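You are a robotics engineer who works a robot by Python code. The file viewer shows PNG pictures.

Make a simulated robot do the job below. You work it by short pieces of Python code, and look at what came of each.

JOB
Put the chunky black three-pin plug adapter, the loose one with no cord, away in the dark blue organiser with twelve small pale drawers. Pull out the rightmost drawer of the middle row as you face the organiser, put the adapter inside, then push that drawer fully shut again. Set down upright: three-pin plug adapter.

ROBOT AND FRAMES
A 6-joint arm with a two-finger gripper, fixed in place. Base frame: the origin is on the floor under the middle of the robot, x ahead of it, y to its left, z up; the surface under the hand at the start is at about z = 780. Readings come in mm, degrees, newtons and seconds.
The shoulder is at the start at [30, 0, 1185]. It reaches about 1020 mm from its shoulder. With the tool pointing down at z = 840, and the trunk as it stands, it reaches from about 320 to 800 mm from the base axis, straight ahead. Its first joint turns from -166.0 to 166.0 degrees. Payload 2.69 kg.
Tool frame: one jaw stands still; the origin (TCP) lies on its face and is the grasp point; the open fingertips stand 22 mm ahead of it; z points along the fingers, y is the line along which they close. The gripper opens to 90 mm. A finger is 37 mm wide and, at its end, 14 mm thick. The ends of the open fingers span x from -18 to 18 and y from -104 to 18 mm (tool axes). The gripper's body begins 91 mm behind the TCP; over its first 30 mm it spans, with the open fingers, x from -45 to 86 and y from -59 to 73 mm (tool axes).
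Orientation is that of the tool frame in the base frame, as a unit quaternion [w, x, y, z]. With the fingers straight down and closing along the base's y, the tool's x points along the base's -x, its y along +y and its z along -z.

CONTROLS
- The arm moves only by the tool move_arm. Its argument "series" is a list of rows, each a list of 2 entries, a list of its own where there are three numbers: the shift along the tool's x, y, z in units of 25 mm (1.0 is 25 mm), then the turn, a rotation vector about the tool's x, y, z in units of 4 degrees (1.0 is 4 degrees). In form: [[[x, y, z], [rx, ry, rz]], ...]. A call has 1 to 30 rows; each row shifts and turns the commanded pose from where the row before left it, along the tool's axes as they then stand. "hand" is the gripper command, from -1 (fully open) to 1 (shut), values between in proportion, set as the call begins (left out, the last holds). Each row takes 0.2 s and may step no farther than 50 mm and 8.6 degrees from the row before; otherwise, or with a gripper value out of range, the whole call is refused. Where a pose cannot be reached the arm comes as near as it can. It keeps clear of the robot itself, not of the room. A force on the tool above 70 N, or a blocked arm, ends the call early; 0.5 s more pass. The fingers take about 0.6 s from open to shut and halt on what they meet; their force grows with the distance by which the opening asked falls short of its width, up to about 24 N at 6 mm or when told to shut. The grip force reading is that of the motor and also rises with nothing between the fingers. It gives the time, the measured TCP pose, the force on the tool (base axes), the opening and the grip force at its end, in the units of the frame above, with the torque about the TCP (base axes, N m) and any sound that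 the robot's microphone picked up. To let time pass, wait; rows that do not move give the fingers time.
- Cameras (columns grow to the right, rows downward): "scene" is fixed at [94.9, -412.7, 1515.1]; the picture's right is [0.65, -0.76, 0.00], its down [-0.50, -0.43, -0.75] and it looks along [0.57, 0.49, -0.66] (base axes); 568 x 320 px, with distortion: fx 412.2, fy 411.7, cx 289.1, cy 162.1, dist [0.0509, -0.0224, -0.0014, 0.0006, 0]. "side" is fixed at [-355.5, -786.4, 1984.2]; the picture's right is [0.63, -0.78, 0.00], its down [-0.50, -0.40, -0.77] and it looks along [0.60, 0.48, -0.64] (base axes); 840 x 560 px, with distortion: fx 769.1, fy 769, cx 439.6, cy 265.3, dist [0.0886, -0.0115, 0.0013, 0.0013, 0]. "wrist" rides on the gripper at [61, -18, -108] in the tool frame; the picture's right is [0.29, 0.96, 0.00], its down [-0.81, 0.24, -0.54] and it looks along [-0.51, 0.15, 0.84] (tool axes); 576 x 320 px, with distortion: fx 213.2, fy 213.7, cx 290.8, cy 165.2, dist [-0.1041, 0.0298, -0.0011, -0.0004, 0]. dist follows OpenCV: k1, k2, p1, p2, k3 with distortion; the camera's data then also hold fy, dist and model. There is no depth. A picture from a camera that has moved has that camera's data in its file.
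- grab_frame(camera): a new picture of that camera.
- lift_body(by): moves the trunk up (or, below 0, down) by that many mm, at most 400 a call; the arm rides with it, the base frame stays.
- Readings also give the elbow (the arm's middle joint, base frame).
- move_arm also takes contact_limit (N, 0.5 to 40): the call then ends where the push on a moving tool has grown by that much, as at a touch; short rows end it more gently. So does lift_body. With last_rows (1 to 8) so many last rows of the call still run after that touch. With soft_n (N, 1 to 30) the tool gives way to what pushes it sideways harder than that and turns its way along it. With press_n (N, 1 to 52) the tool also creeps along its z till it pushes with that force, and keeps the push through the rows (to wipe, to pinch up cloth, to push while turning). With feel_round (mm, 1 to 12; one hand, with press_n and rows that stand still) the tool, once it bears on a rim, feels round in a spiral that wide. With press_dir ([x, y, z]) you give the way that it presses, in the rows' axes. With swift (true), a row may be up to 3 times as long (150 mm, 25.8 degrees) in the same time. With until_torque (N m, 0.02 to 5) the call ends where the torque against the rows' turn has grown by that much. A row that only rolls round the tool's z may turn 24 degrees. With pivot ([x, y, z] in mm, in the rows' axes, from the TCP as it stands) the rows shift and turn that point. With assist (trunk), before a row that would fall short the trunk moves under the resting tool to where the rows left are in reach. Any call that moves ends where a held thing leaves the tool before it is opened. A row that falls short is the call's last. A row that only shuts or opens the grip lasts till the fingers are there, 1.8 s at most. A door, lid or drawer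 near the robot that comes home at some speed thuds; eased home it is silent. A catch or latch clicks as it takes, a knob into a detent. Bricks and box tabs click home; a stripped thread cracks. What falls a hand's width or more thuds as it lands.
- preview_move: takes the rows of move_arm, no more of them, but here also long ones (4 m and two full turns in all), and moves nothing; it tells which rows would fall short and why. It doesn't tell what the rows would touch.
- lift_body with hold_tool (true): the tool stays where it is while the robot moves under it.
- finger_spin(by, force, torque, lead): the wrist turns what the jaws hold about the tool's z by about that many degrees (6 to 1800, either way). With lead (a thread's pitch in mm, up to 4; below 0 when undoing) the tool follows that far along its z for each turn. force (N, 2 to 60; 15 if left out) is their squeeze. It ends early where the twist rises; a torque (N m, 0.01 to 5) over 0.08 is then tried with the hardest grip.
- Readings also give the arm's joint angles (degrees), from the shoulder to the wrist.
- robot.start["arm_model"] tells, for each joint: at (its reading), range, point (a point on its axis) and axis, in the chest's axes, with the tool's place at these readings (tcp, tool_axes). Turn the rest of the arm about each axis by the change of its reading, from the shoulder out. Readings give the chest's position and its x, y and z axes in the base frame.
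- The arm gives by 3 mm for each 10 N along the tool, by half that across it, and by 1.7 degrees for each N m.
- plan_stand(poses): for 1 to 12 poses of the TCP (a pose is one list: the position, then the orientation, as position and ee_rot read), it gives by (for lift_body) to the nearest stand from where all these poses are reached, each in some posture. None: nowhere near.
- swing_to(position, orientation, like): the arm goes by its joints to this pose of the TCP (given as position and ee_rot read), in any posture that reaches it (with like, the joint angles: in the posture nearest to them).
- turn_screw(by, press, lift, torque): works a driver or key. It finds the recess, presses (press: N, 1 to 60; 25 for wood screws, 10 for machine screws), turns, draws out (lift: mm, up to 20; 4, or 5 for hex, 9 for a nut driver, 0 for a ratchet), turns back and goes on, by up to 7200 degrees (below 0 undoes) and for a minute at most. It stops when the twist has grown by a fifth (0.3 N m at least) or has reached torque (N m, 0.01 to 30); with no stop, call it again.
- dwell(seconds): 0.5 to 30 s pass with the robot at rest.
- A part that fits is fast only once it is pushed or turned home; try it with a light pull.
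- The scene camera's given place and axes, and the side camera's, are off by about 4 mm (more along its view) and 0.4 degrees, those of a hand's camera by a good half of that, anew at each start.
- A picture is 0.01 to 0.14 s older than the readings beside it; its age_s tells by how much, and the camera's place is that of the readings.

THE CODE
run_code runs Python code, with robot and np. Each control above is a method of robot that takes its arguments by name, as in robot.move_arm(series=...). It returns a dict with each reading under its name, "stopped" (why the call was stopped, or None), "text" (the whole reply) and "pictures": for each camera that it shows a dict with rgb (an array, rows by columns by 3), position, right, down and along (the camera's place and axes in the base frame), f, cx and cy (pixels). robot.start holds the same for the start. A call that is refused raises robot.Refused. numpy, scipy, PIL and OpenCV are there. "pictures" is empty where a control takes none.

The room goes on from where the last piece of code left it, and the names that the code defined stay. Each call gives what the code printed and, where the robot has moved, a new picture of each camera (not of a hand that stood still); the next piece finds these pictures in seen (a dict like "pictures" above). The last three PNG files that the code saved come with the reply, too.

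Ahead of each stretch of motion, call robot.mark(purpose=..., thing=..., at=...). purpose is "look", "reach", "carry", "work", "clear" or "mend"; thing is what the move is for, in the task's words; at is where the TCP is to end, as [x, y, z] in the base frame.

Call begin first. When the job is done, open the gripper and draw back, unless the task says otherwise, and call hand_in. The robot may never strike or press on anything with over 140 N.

Request:
begin()

```text
The code runs in /workdir/runs/start0.
t: 0.0
position: [465.4, 208.8, 1056.1]
ee_rot: [-0.001, 0.0, 1.0, -0.001]
force: [0.2, 0.4, 0.4]
moment: [0.0, 0.0, 0.01]
grip_width: 89.9
grasp_force: 0.1
joint angles: [-25.7, 23.0, 0.0, 114.1, -0.1, 42.8, 25.8]
elbow: [203.5, 86.0, 1541.7]
trunk travel left (down, up): [-253.0, 287.0]
chest position: [2.8, 1.1, 1184.8]
chest axes: [[1.0, -0.0002, -0.0025], [0.0002, 1.0, -0.001], [0.0025, 0.001, 1.0]]
at 0 s; pictures: scene, wrist, side
```

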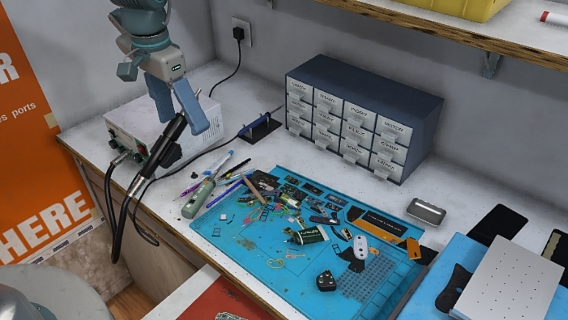

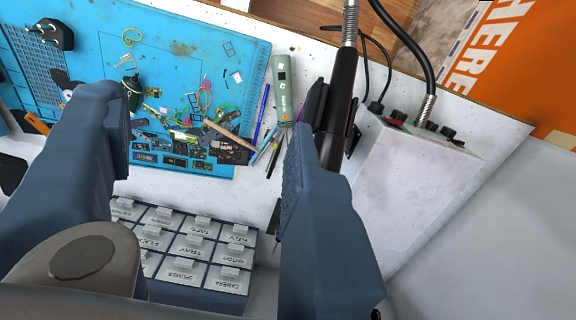

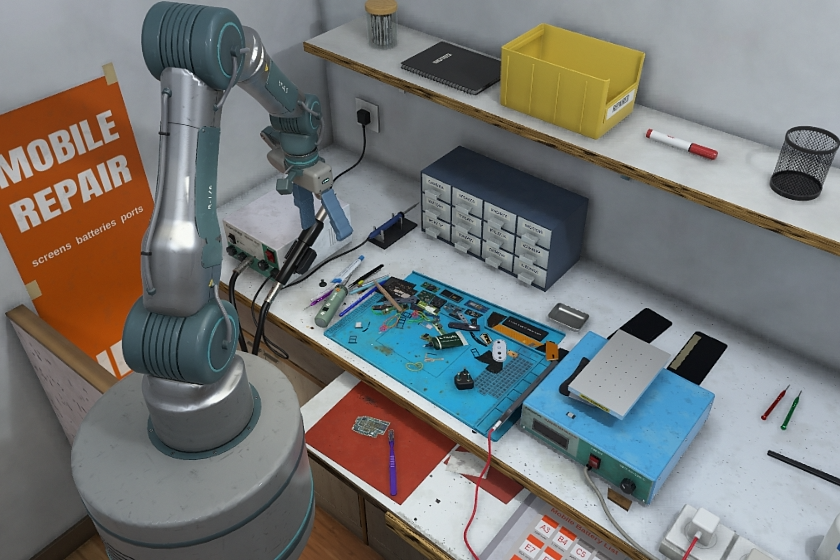

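```python
import cv2, numpy as np
from PIL import Image
st=robot.start
print(st.keys())
print(st['arm_model'])
for k,p in st['pictures'].items():
    print(k,{a:(b if a!='rgb' else b.shape) for a,b in p.items()})
def crop(p,box,s,name):
    im=Image.fromarray(p['rgb']).crop(box)
    im=im.resize((int(im.width*s),int(im.height*s)),Image.BICUBIC); im.save(name)
P0=st['pictures']
crop(P0['scene'],(270,40,460,200),6,'a.png')
crop(P0['side'],(410,135,600,305),6,'b.png')
crop(P0['wrist'],(0,0,140,100),8,'c.png')
```

```text
dict_keys(['stopped', 'text', 't', 'position', 'ee_rot', 'force', 'moment', 'grip_width', 'grasp_force', 'joint angles', 'elbow', 'trunk travel left (down, up)', 'chest position', 'chest axes', 'pictures', 'arm_model'])
{'at': [-25.71, 23.01, 0.0, 114.08, -0.06, 42.83, 25.77], 'range': [[-164.0, 164.0], [-84.0, 118.0], [0.0, 0.0], [2.0, 147.0], [-164.0, 164.0], [-115.0, 115.0], [-172.0, 172.0]], 'point': [[27.4, -1.0, -172.4], [27.0, -1.2, 0.7], [69.6, 19.3, 112.9], [201.7, 83.0, 359.1], [301.5, 131.0, 298.6], [458.1, 206.4, 112.6], [458.4, 206.5, 42.6]], 'axis': [[0.0025, 0.001, -1.0], [-0.4338, 0.901, -0.0002], [0.0, 0.0, 0.0], [-0.4338, 0.901, -0.0002], [0.6153, 0.2961, -0.7305], [-0.4345, 0.9007, -0.0009], [0.0041, 0.001, -1.0]], 'slides': [False, False, False, False, False, False, False], 'tcp': [459.1, 206.7, -125.4], 'tool_axes': [[-1.0, 0.0002, -0.0041], [0.0002, 1.0, 0.001], [0.0041, 0.001, -1.0]]}
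scene {'position': array([  94.9, -412.7, 1515.1]), 'right': array([ 0.6475, -0.762 ,  0.    ]), 'down': array([-0.5003, -0.4251, -0.7543]), 'along': array([ 0.5748,  0.4884, -0.6565]), 'f': 412.2, 'cx': 289.1, 'cy': 162.1, 'fy': 411.7, 'dist': array([ 0.0509, -0.0224, -0.0014,  0.0006,  0.    ]), 'model': 'radial', 'age_s': 0.079, 'rgb': (320, 568, 3)}
wrist {'position': array([ 404.4,  190.1, 1162.9]), 'right': array([-2.890e-01,  9.573e-01, -5.000e-04]), 'down': array([0.8089, 0.2445, 0.5348]), 'along': array([ 0.512 ,  0.1542, -0.845 ]), 'f': 213.2, 'cx': 290.8, 'cy': 165.2, 'fy': 213.7, 'dist': array([-0.1041,  0.0298, -0.0011, -0.0004,  0.    ]), 'model': 'radial', 'age_s': 0.014, 'rgb': (320, 576, 3)}
side {'position': array([-355.5, -786.4, 1984.2]), 'right': array([ 0.6262, -0.7796,  0.    ]), 'down': array([-0.4997, -0.4014, -0.7675]), 'along': array([ 0.5984,  0.4807, -0.641 ]), 'f': 769.1, 'cx': 439.6, 'cy': 265.3, 'fy': 769.0, 'dist': array([ 0.0886, -0.0115,  0.0013,  0.0013,  0.    ]), 'model': 'radial', 'age_s': 0.087, 'rgb': (560, 840, 3)}
at 0 s; pictures: a.png, b.png, c.png
```

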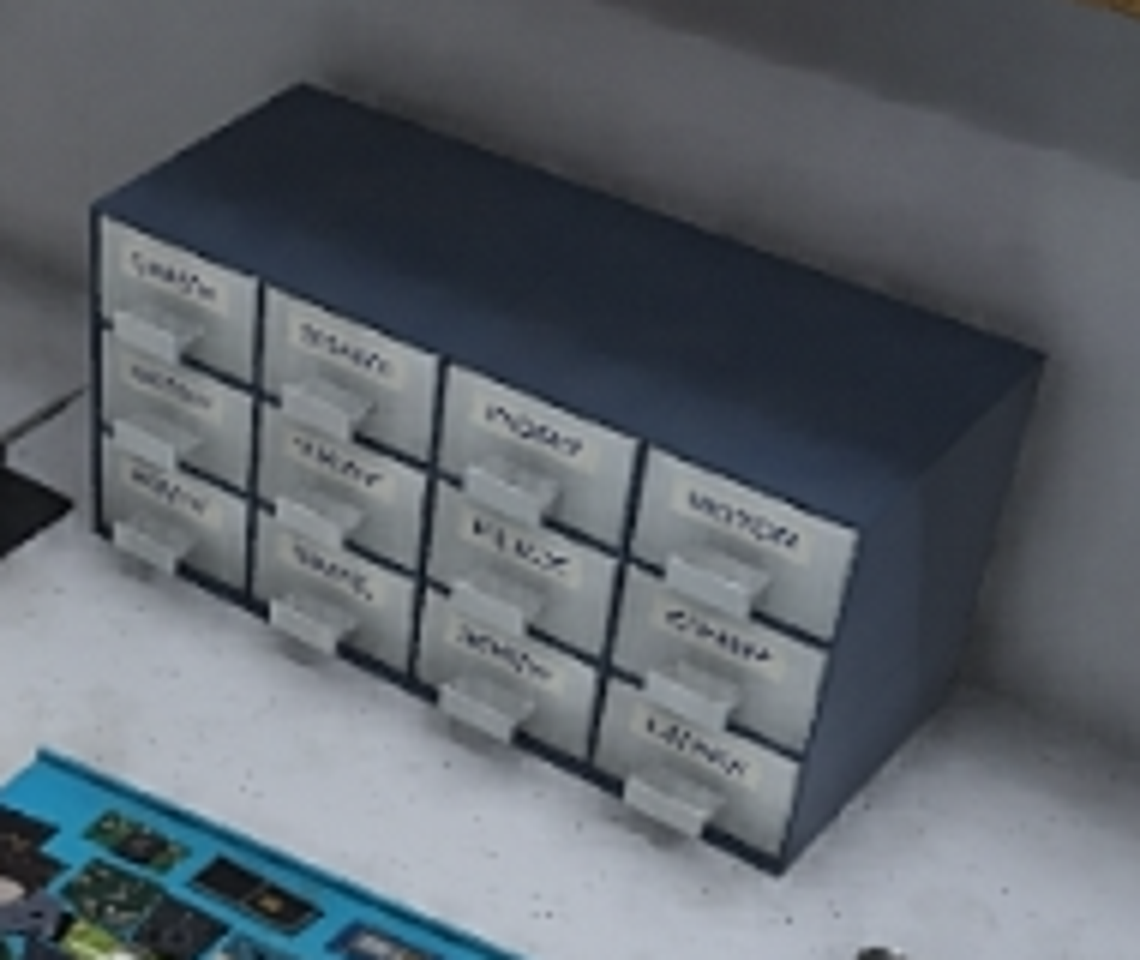

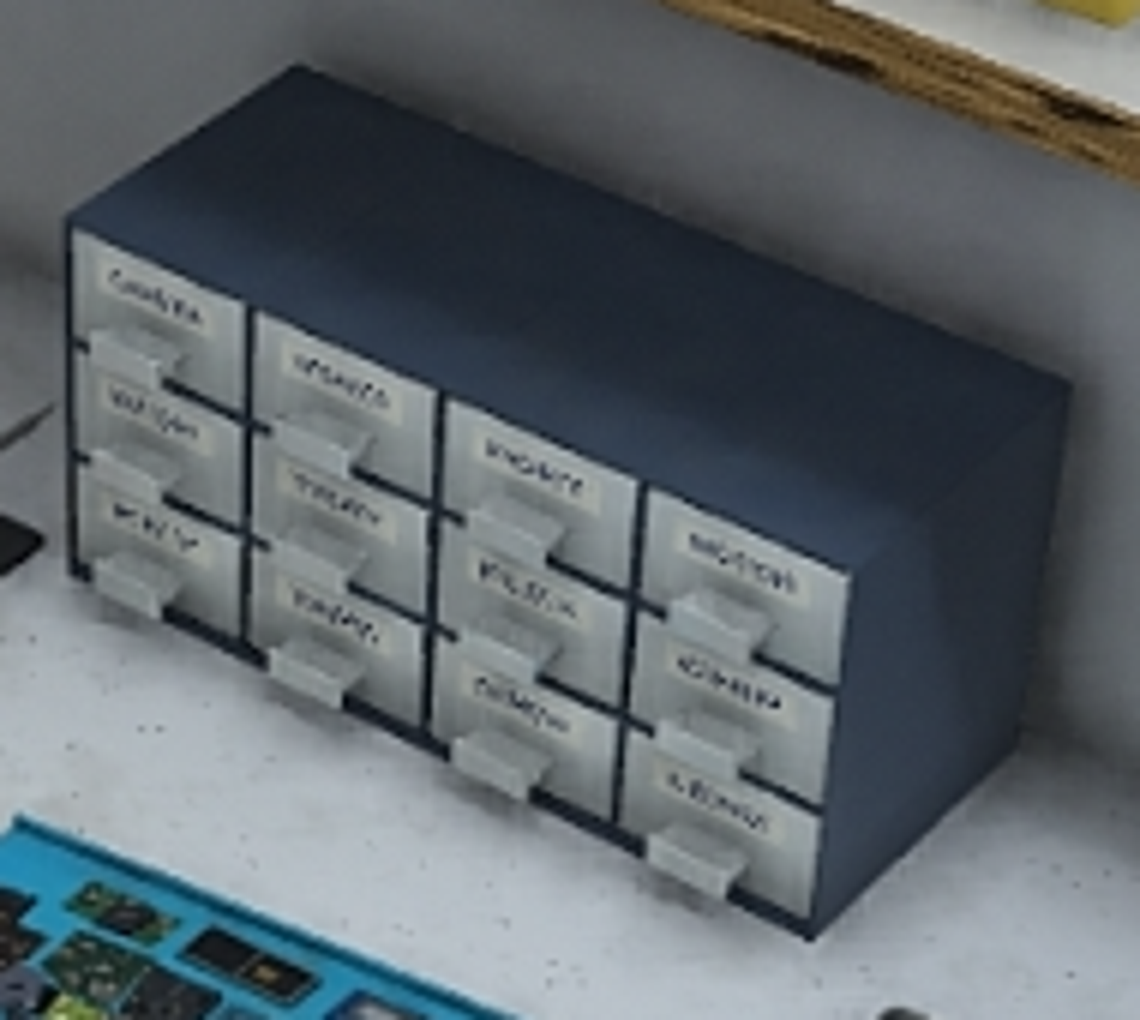

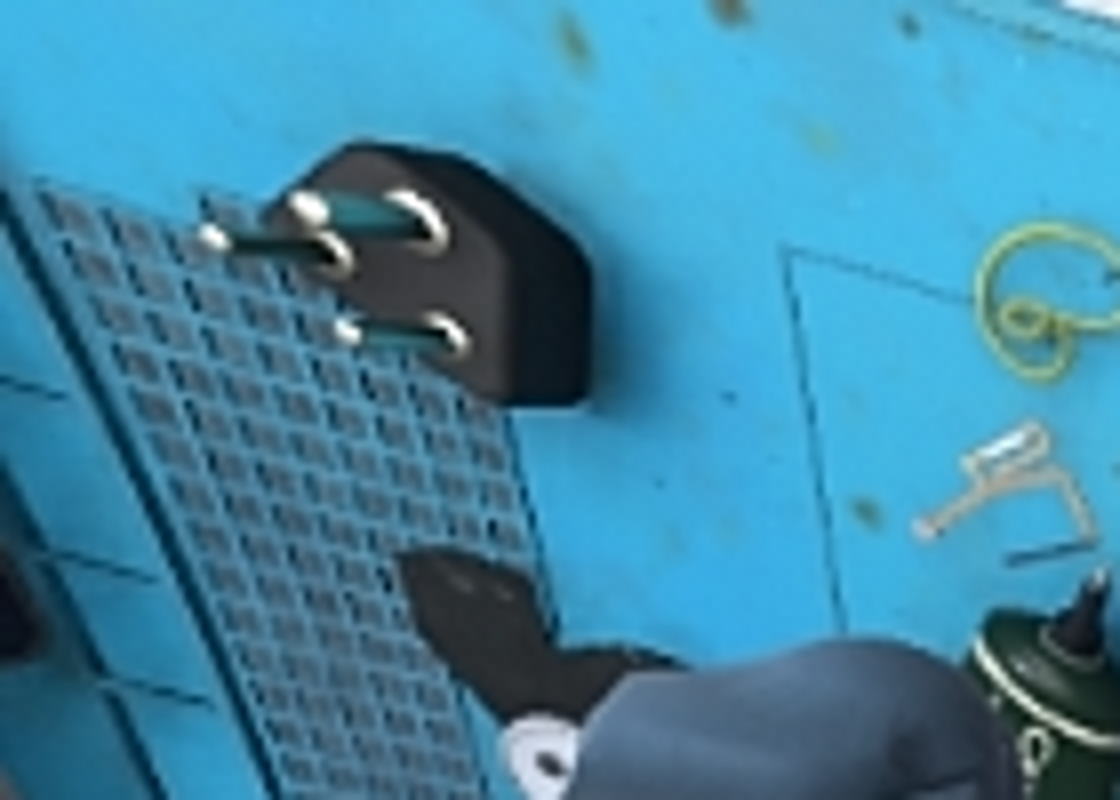

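```python
from scipy.spatial.transform import Rotation as Rot
from scipy.optimize import least_squares
def KD(p): return np.array([[p['f'],0,p['cx']],[0,p['fy'],p['cy']],[0,0,1.]]),np.array(p['dist'],float)
def RC(p):
    M=np.array([p['right'],p['down'],p['along']],float)
    U,_,V=np.linalg.svd(M); return U@V
def ray(p,uv):
    K,D=KD(p); n=cv2.undistortPointsIter(np.array([[uv]],float),K,D,None,None,(3,100,1e-9))[0,0]
    d=RC(p).T@np.array([n[0],n[1],1.]); return np.array(p['position'],float),d/np.linalg.norm(d)
def proj(p,X):
    X=np.atleast_2d(np.array(X,float)); K,D=KD(p)
    c=(X-p['position'])@RC(p).T
    return cv2.projectPoints(c,np.zeros(3),np.zeros(3),K,D)[0][:,0]
def onz(p,uv,z):
    o,d=ray(p,uv); return o+d*(z-o[2])/d[2]
def onplane(p,uv,P,n):
    o,d=ray(p,uv); return o+d*np.dot(np.array(P)-o,n)/np.dot(d,n)
def tri(obs):
    A=np.zeros((3,3));b=np.zeros(3)
    for p,uv in obs:
        o,d=ray(p,uv);M=np.eye(3)-np.outer(d,d);A+=M;b+=M@o
    X=np.linalg.solve(A,b); return X,[np.round(proj(p,X)[0]-uv,1) for p,uv in obs]
np.set_printoptions(precision=1,suppress=True)
sc,sd,w0=P0['scene'],P0['side'],P0['wrist']
def cu(box,s,x,y): return (box[0]+x/s-.5,box[1]+y/s-.5)
A=lambda x,y:cu((270,40),6,x,y); B=lambda x,y:cu((410,135),6,x,y)
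for n,a,b in [('TLf',(92,206),(66,220)),('TRf',(865,520),(857,568)),('BRf',(780,876),(812,940)),('BLf',(97,532),(72,577)),('TLb',(302,84),(298,65)),('TRb',(1045,355),(1072,384))]:
    print(n,tri([(sc,A(*a)),(sd,B(*b))]),onz(sc,A(*a),780),onz(sd,B(*b),780))
crop(sc,(295,225,385,305),10,'a.png')
crop(sd,(430,330,520,410),10,'b.png')
crop(w0,(100,180,270,320),7,'c.png')
```

```text
TLf (array([831.5, 226.9, 975.1]), [array([ 0.3, -0. ]), array([-0.4,  0.1])]) [1096.7  458.7  780. ] [1061.9  422.2  780. ]
TRf (array([ 832.1, -144.3,  978. ]), [array([0.1, 0.4]), array([-0.1, -0.4])]) [1105.6  -44.3  780. ] [1064.5  -19.   780. ]
BRf (array([ 827.1, -146.9,  802.7]), [array([-0. ,  0.1]), array([ 0. , -0.1])]) [ 850.9 -138.3  780. ] [ 849.4 -134.8  780. ]
BLf (array([792.5, 192.7, 835.9]), [array([-0.1,  0. ]), array([ 0.1, -0. ])]) [850.1 242.5 780. ] [848.2 240.4 780. ]
TLb (array([986.1, 228.9, 973.3]), [array([0.2, 0.1]), array([-0.2, -0.1])]) [1304.   458.6  780. ] [1242.8  422.4  780. ]
TRb (array([ 983.7, -143.9,  975.1]), [array([0.1, 0.2]), array([-0.1, -0.2])]) [1305.7  -46.1  780. ] [1241.8  -20.4  780. ]
at 0 s; pictures: a.png, b.png, c.png
```

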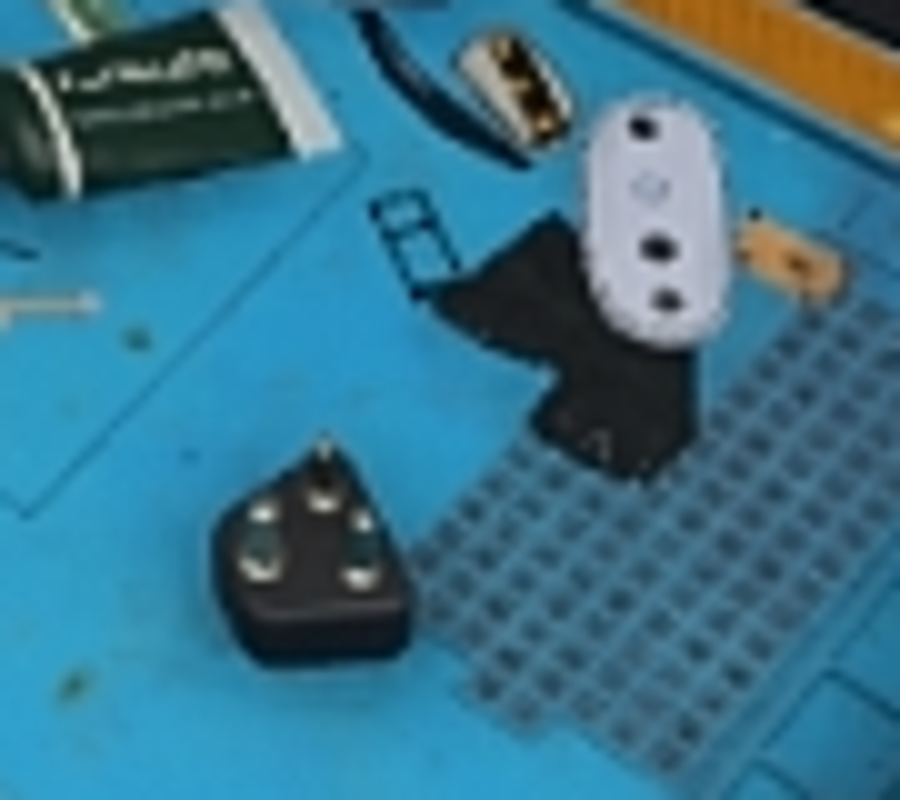

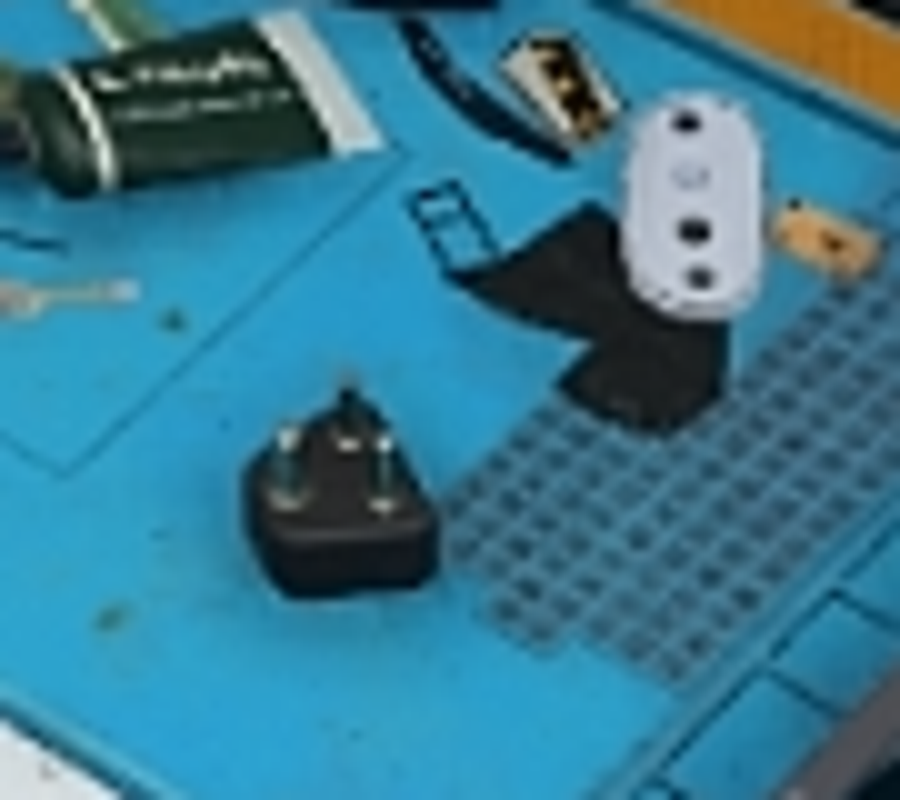

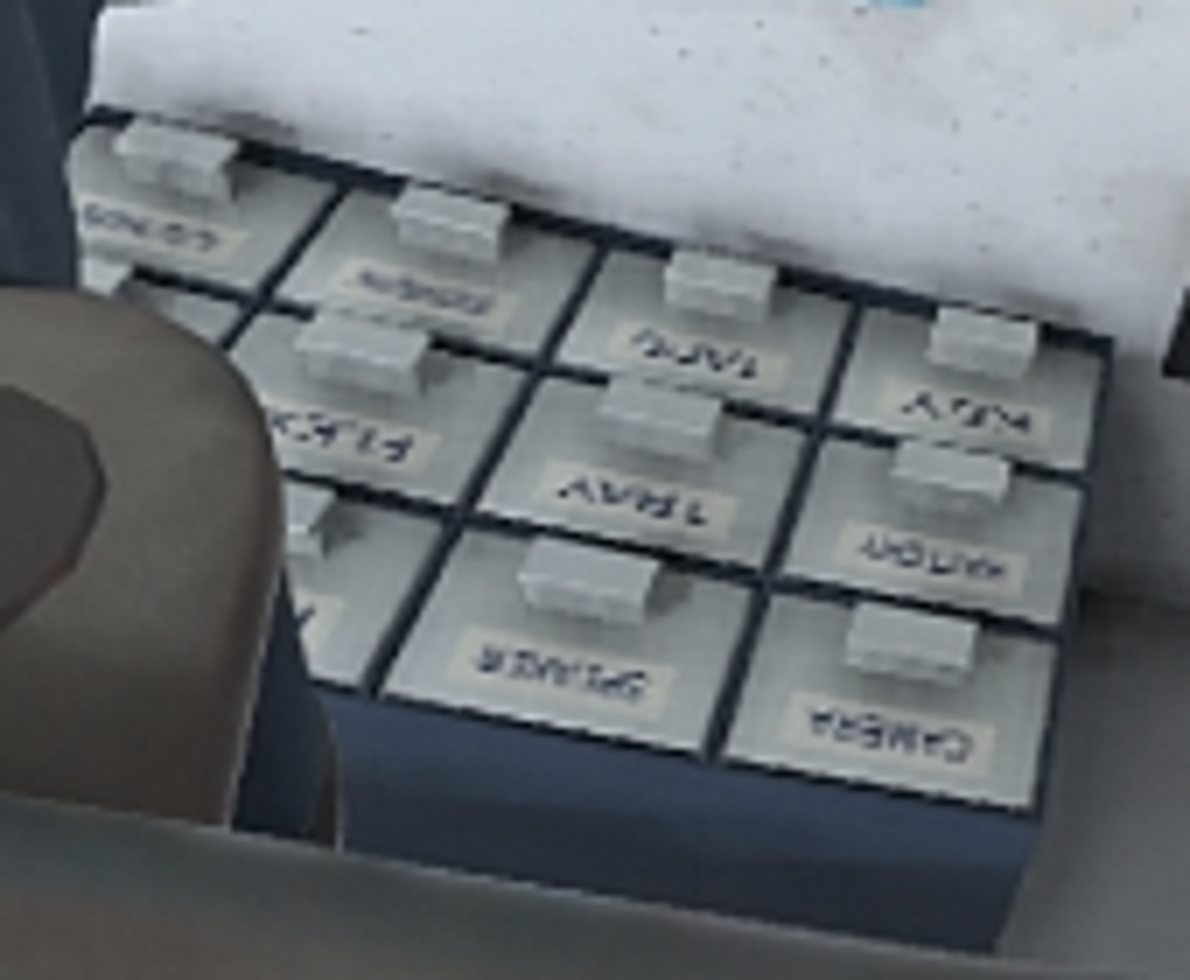

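```python
C=lambda x,y:cu((100,180),7,x,y)
gs={(1,1):(256,396),(1,2):(252,502),(2,1):(434,472),(2,2):(422,582),(3,1):(622,558),(3,2):(604,668)}
gd={(1,1):(248,422),(1,2):(245,536),(2,1):(435,512),(2,2):(429,626),(3,1):(632,601),(3,2):(622,714)}
gw={(1,1):(765,585),(1,2):(818,428),(2,1):(458,518),(2,2):(538,368),(3,2):(258,305)}
for k in gw: print(k,tri([(sc,A(*gs[k])),(sd,B(*gd[k])),(w0,C(*gw[k]))]))
print('TL',tri([(sc,A(92,206)),(sd,B(66,220)),(w0,C(1042,820))]))
print('BL',tri([(sc,A(97,532)),(sd,B(72,577)),(w0,C(1115,340))]))
A2=lambda x,y:cu((295,225),10,x,y);B2=lambda x,y:cu((430,330),10,x,y);C2=lambda x,y:cu((0,0),8,x,y)
for n,a,b,c in [('earth tip',(263,512),(289,437),(308,207)),('earth base',(260,565),(287,497),(418,220)),('p1 tip',(323,447),(346,382),(346,330)),('p1 base',(323,497),(348,441),(448,335)),('p2 tip',(364,520),(385,445),(212,238)),('p2 base',(361,575),(384,503),(332,252)),('matline',(22,517),(62,474),(785,248)),('blk',(530,420),(556,388),(527,575))]:
    print(n,tri([(sc,A2(*a)),(sd,B2(*b)),(w0,C2(*c))]))
crop(sc,(365,110,425,190),14,'a.png')
crop(sd,(505,215,565,295),14,'b.png')
crop(w0,(165,205,265,300),11,'c.png')
```

```text
(1, 1) (array([842.9, 141.9, 907.3]), [array([ 0.1, -0.2]), array([-0.1,  0.3]), array([0. , 0.1])])
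(1, 2) (array([842.7, 142. , 849.8]), [array([-0.1, -0.2]), array([0.1, 0.5]), array([-0. ,  0.3])])
(2, 1) (array([845.3,  49.1, 905.3]), [array([-0.4,  0.3]), array([ 0.3, -0.1]), array([-0.1,  0.3])])
(2, 2) (array([844.5,  49. , 848.2]), [array([-0.3, -0.1]), array([0.3, 0.2]), array([-0. ,  0.1])])
(3, 2) (array([846.5, -43.2, 847.4]), [array([-0.4, -0.3]), array([0.4, 0.5]), array([-0.1,  0.2])])
TL (array([842.3, 236.1, 965. ]), [array([0.4, 0.7]), array([-0.4,  0.4]), array([0.2, 1.6])])
BL (array([841.3, 234.8, 787.5]), [array([0. , 0.3]), array([-0.1, -0.2]), array([-0. ,  0.1])])
earth tip (array([ 488.6, -159. ,  821.6]), [array([-0.1, -1.7]), array([0.8, 0.7]), array([ 0.2, -1.7])])
earth base (array([ 488.7, -159.2,  803.8]), [array([-0.1, -1.8]), array([1. , 0.7]), array([ 0.3, -1.8])])
p1 tip (array([ 507.3, -159.4,  822.4]), [array([-0.2, -1.6]), array([0.9, 0.6]), array([ 0.3, -1.6])])
p1 base (array([ 508.1, -159.8,  804.6]), [array([-0.3, -1.5]), array([0.9, 0.6]), array([ 0.2, -1.4])])
p2 tip (array([ 499. , -175.4,  822.2]), [array([-0.1, -1.5]), array([0.9, 0.5]), array([ 0.2, -1.6])])
p2 base (array([ 499.4, -175.7,  804.2]), [array([-0.2, -1.8]), array([1. , 0.7]), array([ 0.2, -1.7])])
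matline (array([ 477.2, -109. ,  784.9]), [array([ 0.3, -1.9]), array([0.7, 0.9]), array([ 0.4, -1.7])])
blk (array([ 559.8, -175.4,  787.3]), [array([-0.6, -1. ]), array([0.9, 0.5]), array([-0. , -0.7])])
at 0 s; pictures: a.png, b.png, c.png
```

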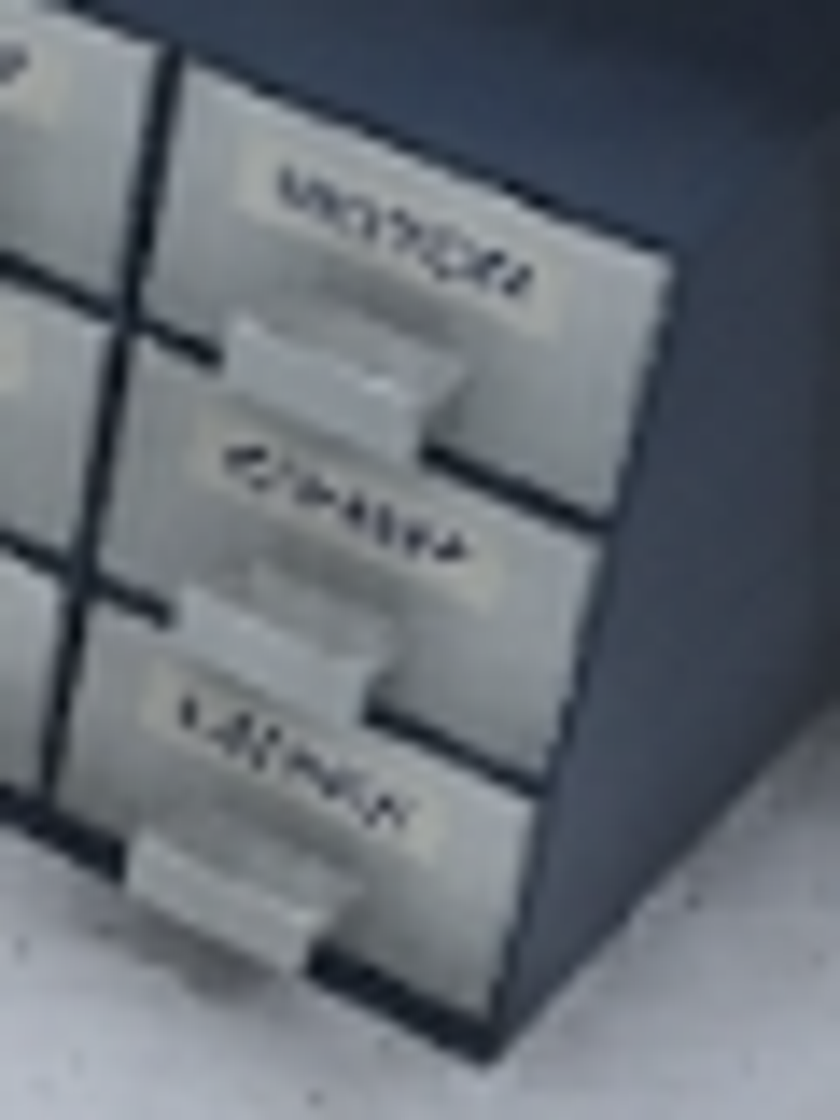

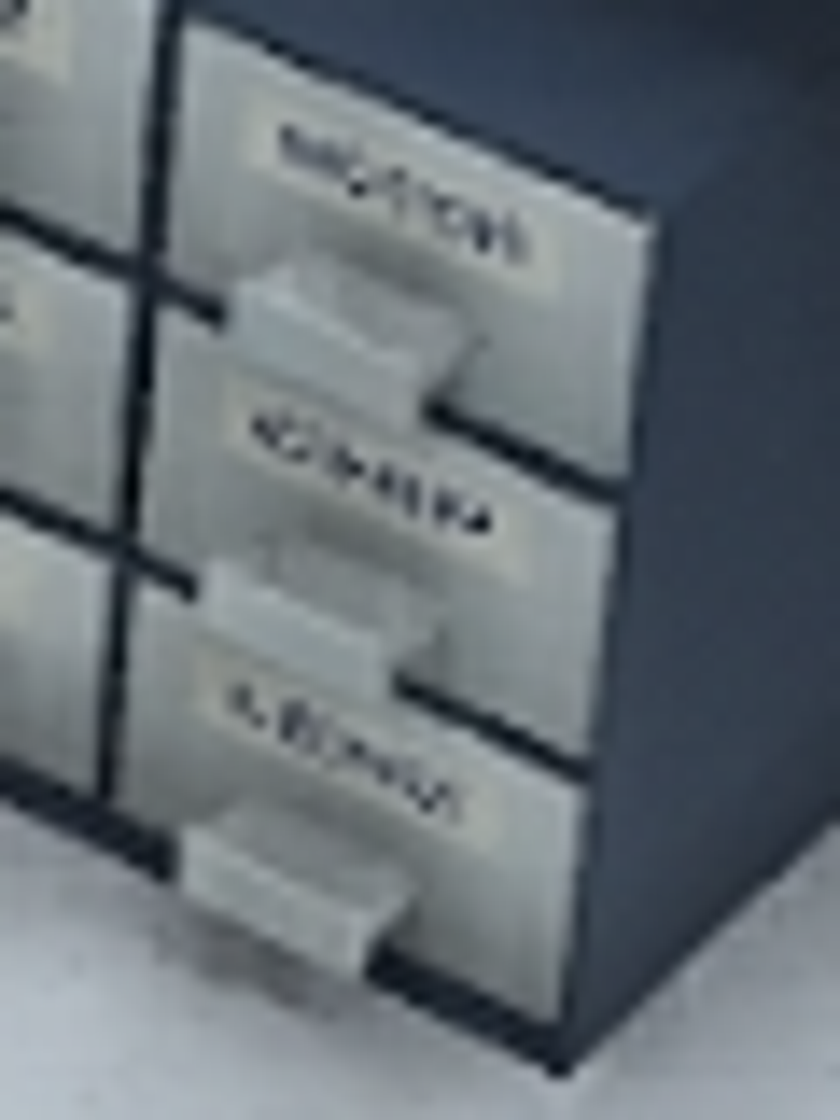

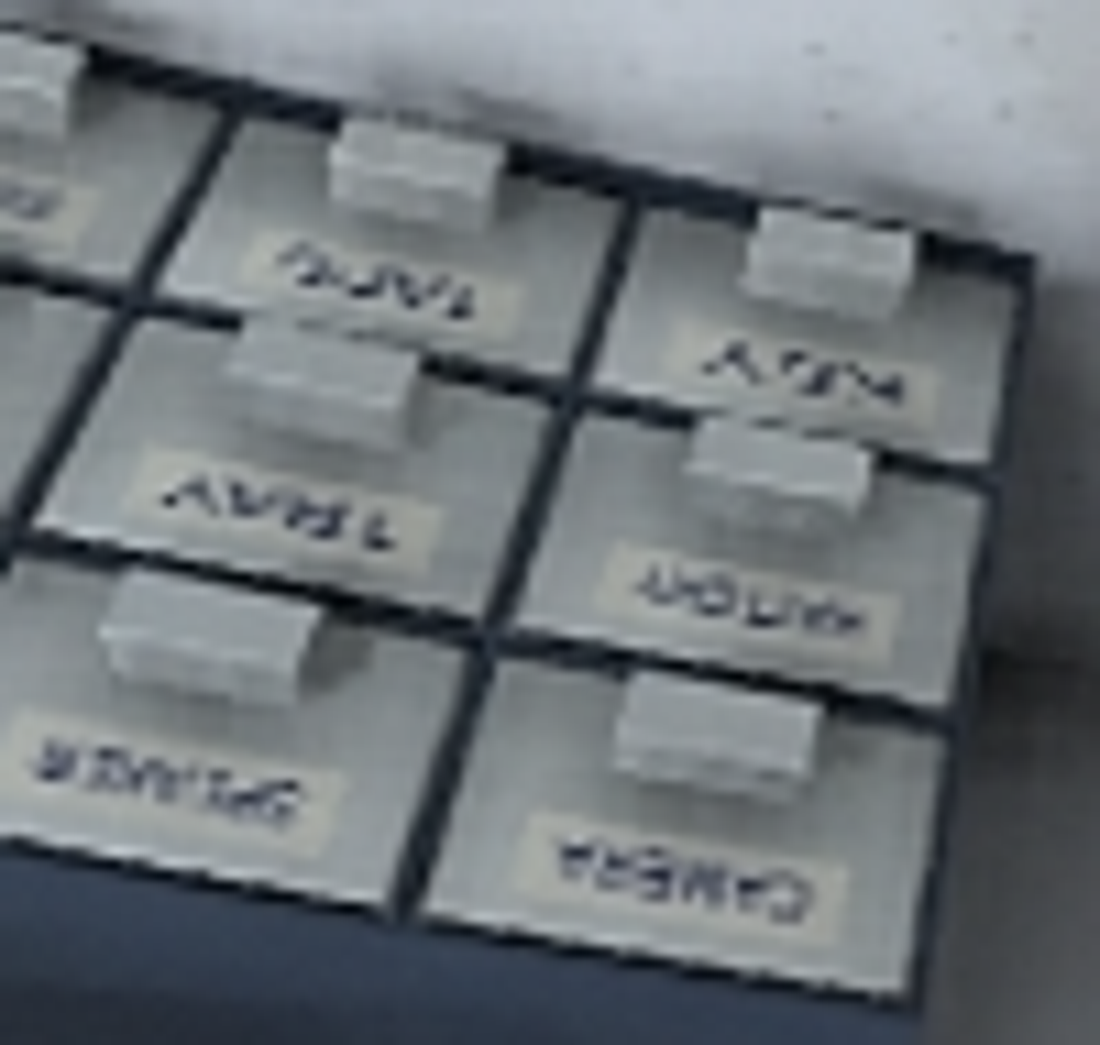

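```python
crop(sc,(100,0,230,150),7,'a.png')
crop(sd,(255,100,375,250),7,'b.png')
crop(w0,(0,0,576,320),2.5,'c.png')
print('adapter top outline from scene')
for a in [(215,530),(250,615),(405,607),(412,580),(340,452),(318,448)]: print(onz(sc,A2(a[0],a[1]-17),804))
print('wrist')
for c in [(362,145),(510,250),(512,405),(262,212)]: print(onz(w0,C2(c[0]+2,c[1]-14),804))
print('shelf')
print(tri([(sc,(545,15.5)),(sd,(649,133))]))
for z in (1150,1200,1230,1260): print(z,onz(sd,(304,44),z),onz(sd,(839,236),z),onz(sc,(567,57),z))
```

```text
adapter top outline from scene
[ 489.1 -147.9  804. ]
[ 478.4 -164.8  804. ]
[ 499.5 -186.7  804. ]
[ 505.3 -184.3  804. ]
[ 520.  -156.1  804. ]
[ 517.9 -152.1  804. ]
wrist
[ 479.3 -164.2  804. ]
[ 488.8 -144.5  804. ]
[ 517.3 -152.1  804. ]
[ 496.4 -184.8  804. ]
shelf
(array([ 884.9, -293. , 1242.3]), [array([0.1, 0.2]), array([-0.1, -0.2])])
1150 [ 893.2  660.4 1150. ] [ 918.3 -649.6 1150. ] [ 973.  -341.3 1150. ]
1200 [ 818.3  573.6 1200. ] [ 841.9 -657.8 1200. ] [ 852.8 -351.1 1200. ]
1230 [ 773.4  521.6 1230. ] [ 796.1 -662.7 1230. ] [ 780.6 -357.  1230. ]
1260 [ 728.5  469.6 1260. ] [ 750.3 -667.6 1260. ] [ 708.5 -362.8 1260. ]
at 0 s; pictures: a.png, b.png, c.png
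```

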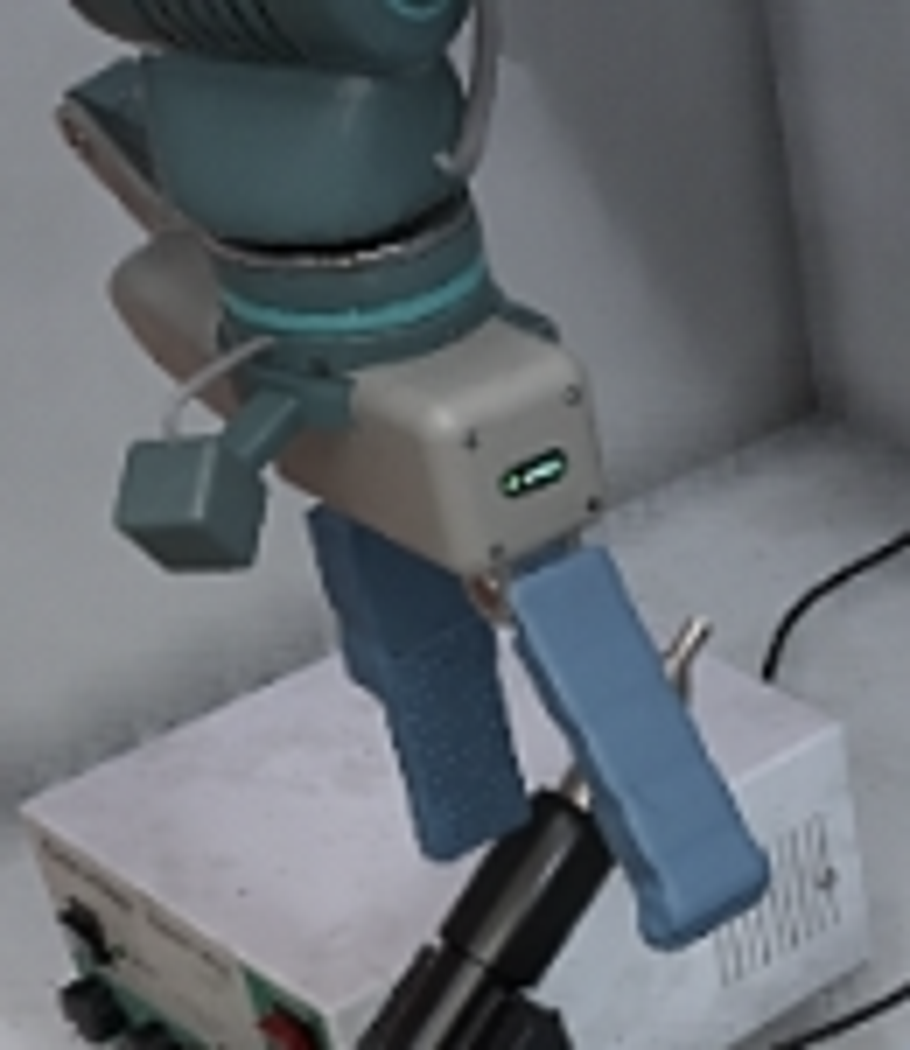

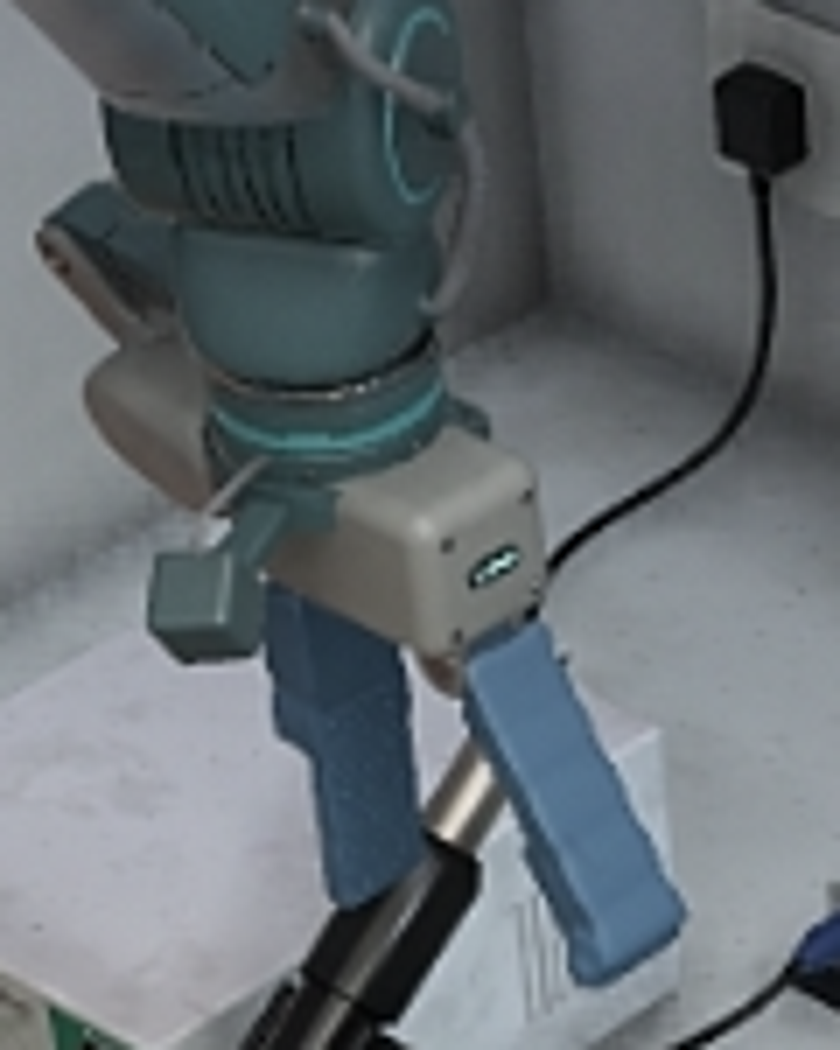

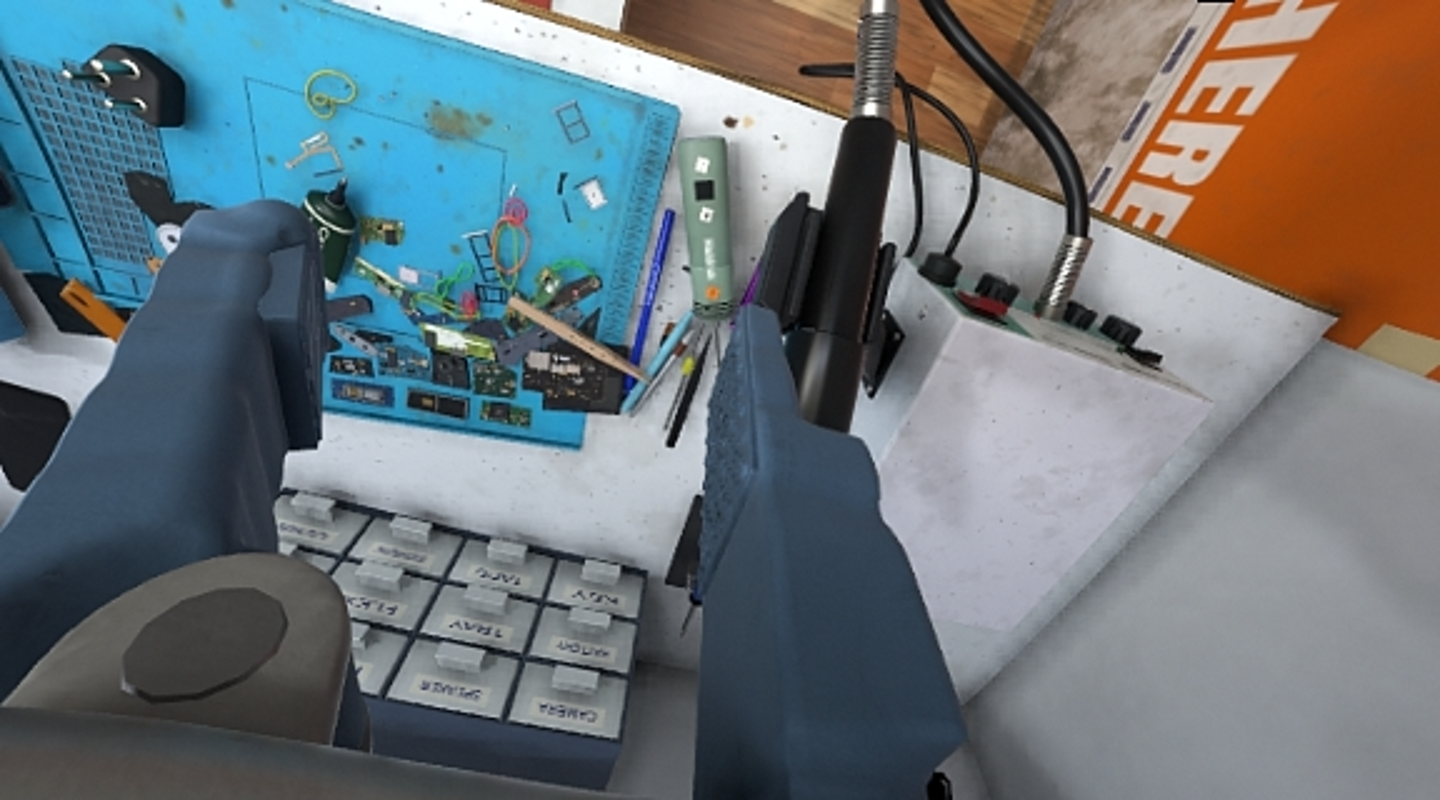

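```python
def Rq(q): return Rot.from_quat([q[1],q[2],q[3],q[0]]).as_matrix()
R0=Rq(st['ee_rot']);p0=np.array(st['position'])
def toolpt(p,uv,R,pos,x=18):
    X=onplane(p,uv,pos+R[:,0]*x,R[:,0]); return R.T@(X-pos)
D=lambda x,y:cu((0,0),2.5,x,y)
print('fixed');
for a in [(750,305),(778,312),(803,420),(860,437),(880,510),(930,620),(962,738),(755,470),(765,790)]: print(a,toolpt(w0,D(*a),R0,p0))
print('moving')
for a in [(305,215),(270,200),(195,212),(165,262),(100,380),(0,530),(270,260),(290,448),(318,446),(305,250)]: print(a,toolpt(w0,D(*a),R0,p0))
print('pivot',toolpt(w0,D(205,643),R0,p0,22))
# bundle adjustment
def adj(p,v):
    q=dict(p); M=RC(p)@Rot.from_rotvec(np.radians(v[3:6])).as_matrix().T
    q['position']=np.array(p['position'])+v[:3]; q['right'],q['down'],q['along']=M; return q
free=[[(0,A2(*a)),(1,B2(*b)),(2,C2(*c))] for a,b,c in [((263,512),(289,437),(308,207)),((260,565),(287,497),(418,220)),((323,447),(346,382),(346,330)),((323,497),(348,441),(448,335)),((364,520),(385,445),(212,238)),((361,575),(384,503),(332,252)),((22,517),(62,474),(785,248))]]
free+=[[(0,A(97,532)),(1,B(72,577)),(2,C(1115,340))],[(0,A(42,750)),(1,B(18,818)),(2,D(583,449))]]
cams=[sc,sd,w0]
def grid(g,i,j):
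    yaw=np.radians(g[3]); u=np.array([np.sin(yaw),-np.cos(yaw),0])
    return np.array(g[:3])+u*g[4]*(i-3.5)+np.array([0,0,-g[5]*(j-1.5)])
def res(v):
    cs=[adj(c,v[6*i:6*i+6]) for i,c in enumerate(cams)];g=v[18:24];X=v[24:].reshape(-1,3);r=[]
    for i in range(3):
        s=1 if i<2 else .6; r+=list(v[6*i:6*i+3]/(3*s))+list(v[6*i+3:6*i+6]/(.3*s))
    for c,G,F in zip(cs,(gs,gd,gw),(A,B,C)):
        for k,uv in G.items(): r+=list((proj(c,grid(g,*k))[0]-F(*uv))/.35)
    for x,o in zip(X,free):
        for i,uv in o: r+=list((proj(cs[i],x)[0]-uv)/.35)
    return np.array(r)
v0=np.r_[np.zeros(18),847,-89,876,0,92.5,57.5,np.ravel([tri([(cams[i],uv) for i,uv in o])[0] for o in free])]
S=least_squares(res,v0); v=S.x
np.set_printoptions(precision=2)
print(v[:18].reshape(3,6),v[18:24],v[24:].reshape(-1,3),S.cost,sep='\n')
sc1,sd1,w1=[adj(c,v[6*i:6*i+6]) for i,c in enumerate(cams)]; g=v[18:24]
```

```text
fixed
(750, 305) [18.  -0.2 16. ]
(778, 312) [18.   7.  16.8]
(803, 420) [ 18.    7.4 -31.5]
(860, 437) [ 18.   17.8 -32.2]
(880, 510) [ 18.   16.7 -50.8]
(930, 620) [ 18.   18.6 -68.9]
(962, 738) [ 18.   17.5 -82.7]
(755, 470) [ 18.   -1.9 -48.3]
(765, 790) [ 18.   -2.8 -89. ]
moving
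(305, 215) [ 18.  -93.6  -2.1]
(270, 200) [  18.  -102.6    0.8]
(195, 212) [  18.  -105.1  -13.9]
(165, 262) [ 18.  -93.2 -33.5]
(100, 380) [ 18.  -76.  -60.9]
(0, 530) [ 18.  -64.9 -79.4]
(270, 260) [ 18.  -84.4 -24.4]
(290, 448) [ 18.  -53.9 -64.2]
(318, 446) [ 18.  -51.8 -62.9]
(305, 250) [ 18.  -83.3 -17.4]
pivot [ 22.  -43.6 -87.4]
[[ 5.59  3.55 -2.32 -0.23  0.07 -0.09]
 [-1.7  -2.95  0.55 -0.21 -0.12  0.08]
 [-1.4  -0.22  0.64 -0.09 -0.   -0.18]]
[847.4  -93.58 875.31   0.39  93.13  57.7 ]
[[ 488.82 -162.54  821.4 ]
 [ 489.04 -162.72  803.53]
 [ 507.58 -162.92  822.25]
 [ 508.32 -163.39  804.35]
 [ 499.17 -178.92  822.2 ]
 [ 499.68 -179.2   804.02]
 [ 477.75 -112.47  784.11]
 [ 845.74  233.19  782.41]
 [ 705.45  144.88  784.64]]
14.775323943433987
at 0 s; pictures: none, as the robot has not moved
```

```python
E=lambda x,y:cu((165,205),11,x,y);F_=lambda x,y:cu((505,215),14,x,y);G_=lambda x,y:cu((365,110),14,x,y)
# (cam,i,j,side(+1 = +y),top?,uv)
ho=[(w1,.5,.5,-1,1,E(618,745)),(w1,.5,.5,1,1,E(815,770)),(w1,.5,.5,-1,0,E(640,672)),(w1,.5,.5,1,0,E(822,700)),
(w1,1.5,.5,-1,1,E(98,632)),(w1,1.5,.5,1,1,E(300,665)),(w1,1.5,.5,-1,0,E(138,570)),(w1,1.5,.5,1,0,E(324,605)),
(sd1,3.5,2.5,1,1,F_(185,835)),(sd1,3.5,2.5,-1,1,F_(365,920)),(sd1,3.5,2.5,-1,0,F_(358,978)),(sd1,3.5,2.5,1,0,F_(180,890)),
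(sc1,3.5,2.5,1,1,G_(135,832)),(sc1,3.5,2.5,-1,1,G_(310,922)),(sc1,3.5,2.5,-1,0,G_(298,975)),(sc1,3.5,2.5,1,0,G_(125,885))]
def hp(h,i,j,s,t): return grid(g,i,j)+np.array([-h[0],s*h[1],h[2] if t else h[3]])
S=least_squares(lambda h:np.ravel([proj(c,hp(h,i,j,s,t))[0]-uv for c,i,j,s,t,uv in ho]),[18,18,0,-12]);print(S.x,np.abs(S.fun).max())
h=S.x
print('stem root',onplane(sd1,F_(418,880),g[:3],[1,0,0])-grid(g,3.5,2.5),onplane(w1,E(295,705),grid(g,1.5,.5),[1,0,0])-grid(g,1.5,.5))
print('top',onplane(sd1,B(857,568),g[:3],[1,0,0]),'bottom',onplane(sd1,B(812,940),g[:3],[1,0,0]))
print('back',onz(sd1,B(1072,384),964),onz(sd1,B(298,65),964),onz(sd1,B(66,220),964))
print('table edge',onz(sd1,(300,338),780),onz(sd1,(640,553),780),onz(sc1,(58,136),780),onz(sc1,(290,319),780))
crop(sd,(540,100,840,280),4,'a.png');crop(sc,(330,0,568,100),5,'b.png');crop(sd,(470,270,760,520),4,'c.png')
```

```text
[ 18.65  17.66  -4.47 -17.86] 1.1489225763893387
stem root [ -0.   -16.28  -9.71] [ 0.   16.52 -8.47]
top [ 847.4  -141.15  964.29] bottom [ 847.4  -141.5   782.48]
back [ 998.42 -141.68  964.  ] [997.01 232.36 964.  ] [843.42 231.74 964.  ]
table edge [382.5  191.86 780.  ] [ 396.4  -617.38  780.  ] [396.7 705.7 780. ] [ 399.9  -159.86  780.  ]
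at 0 s; pictures: a.png, b.png, c.png
```

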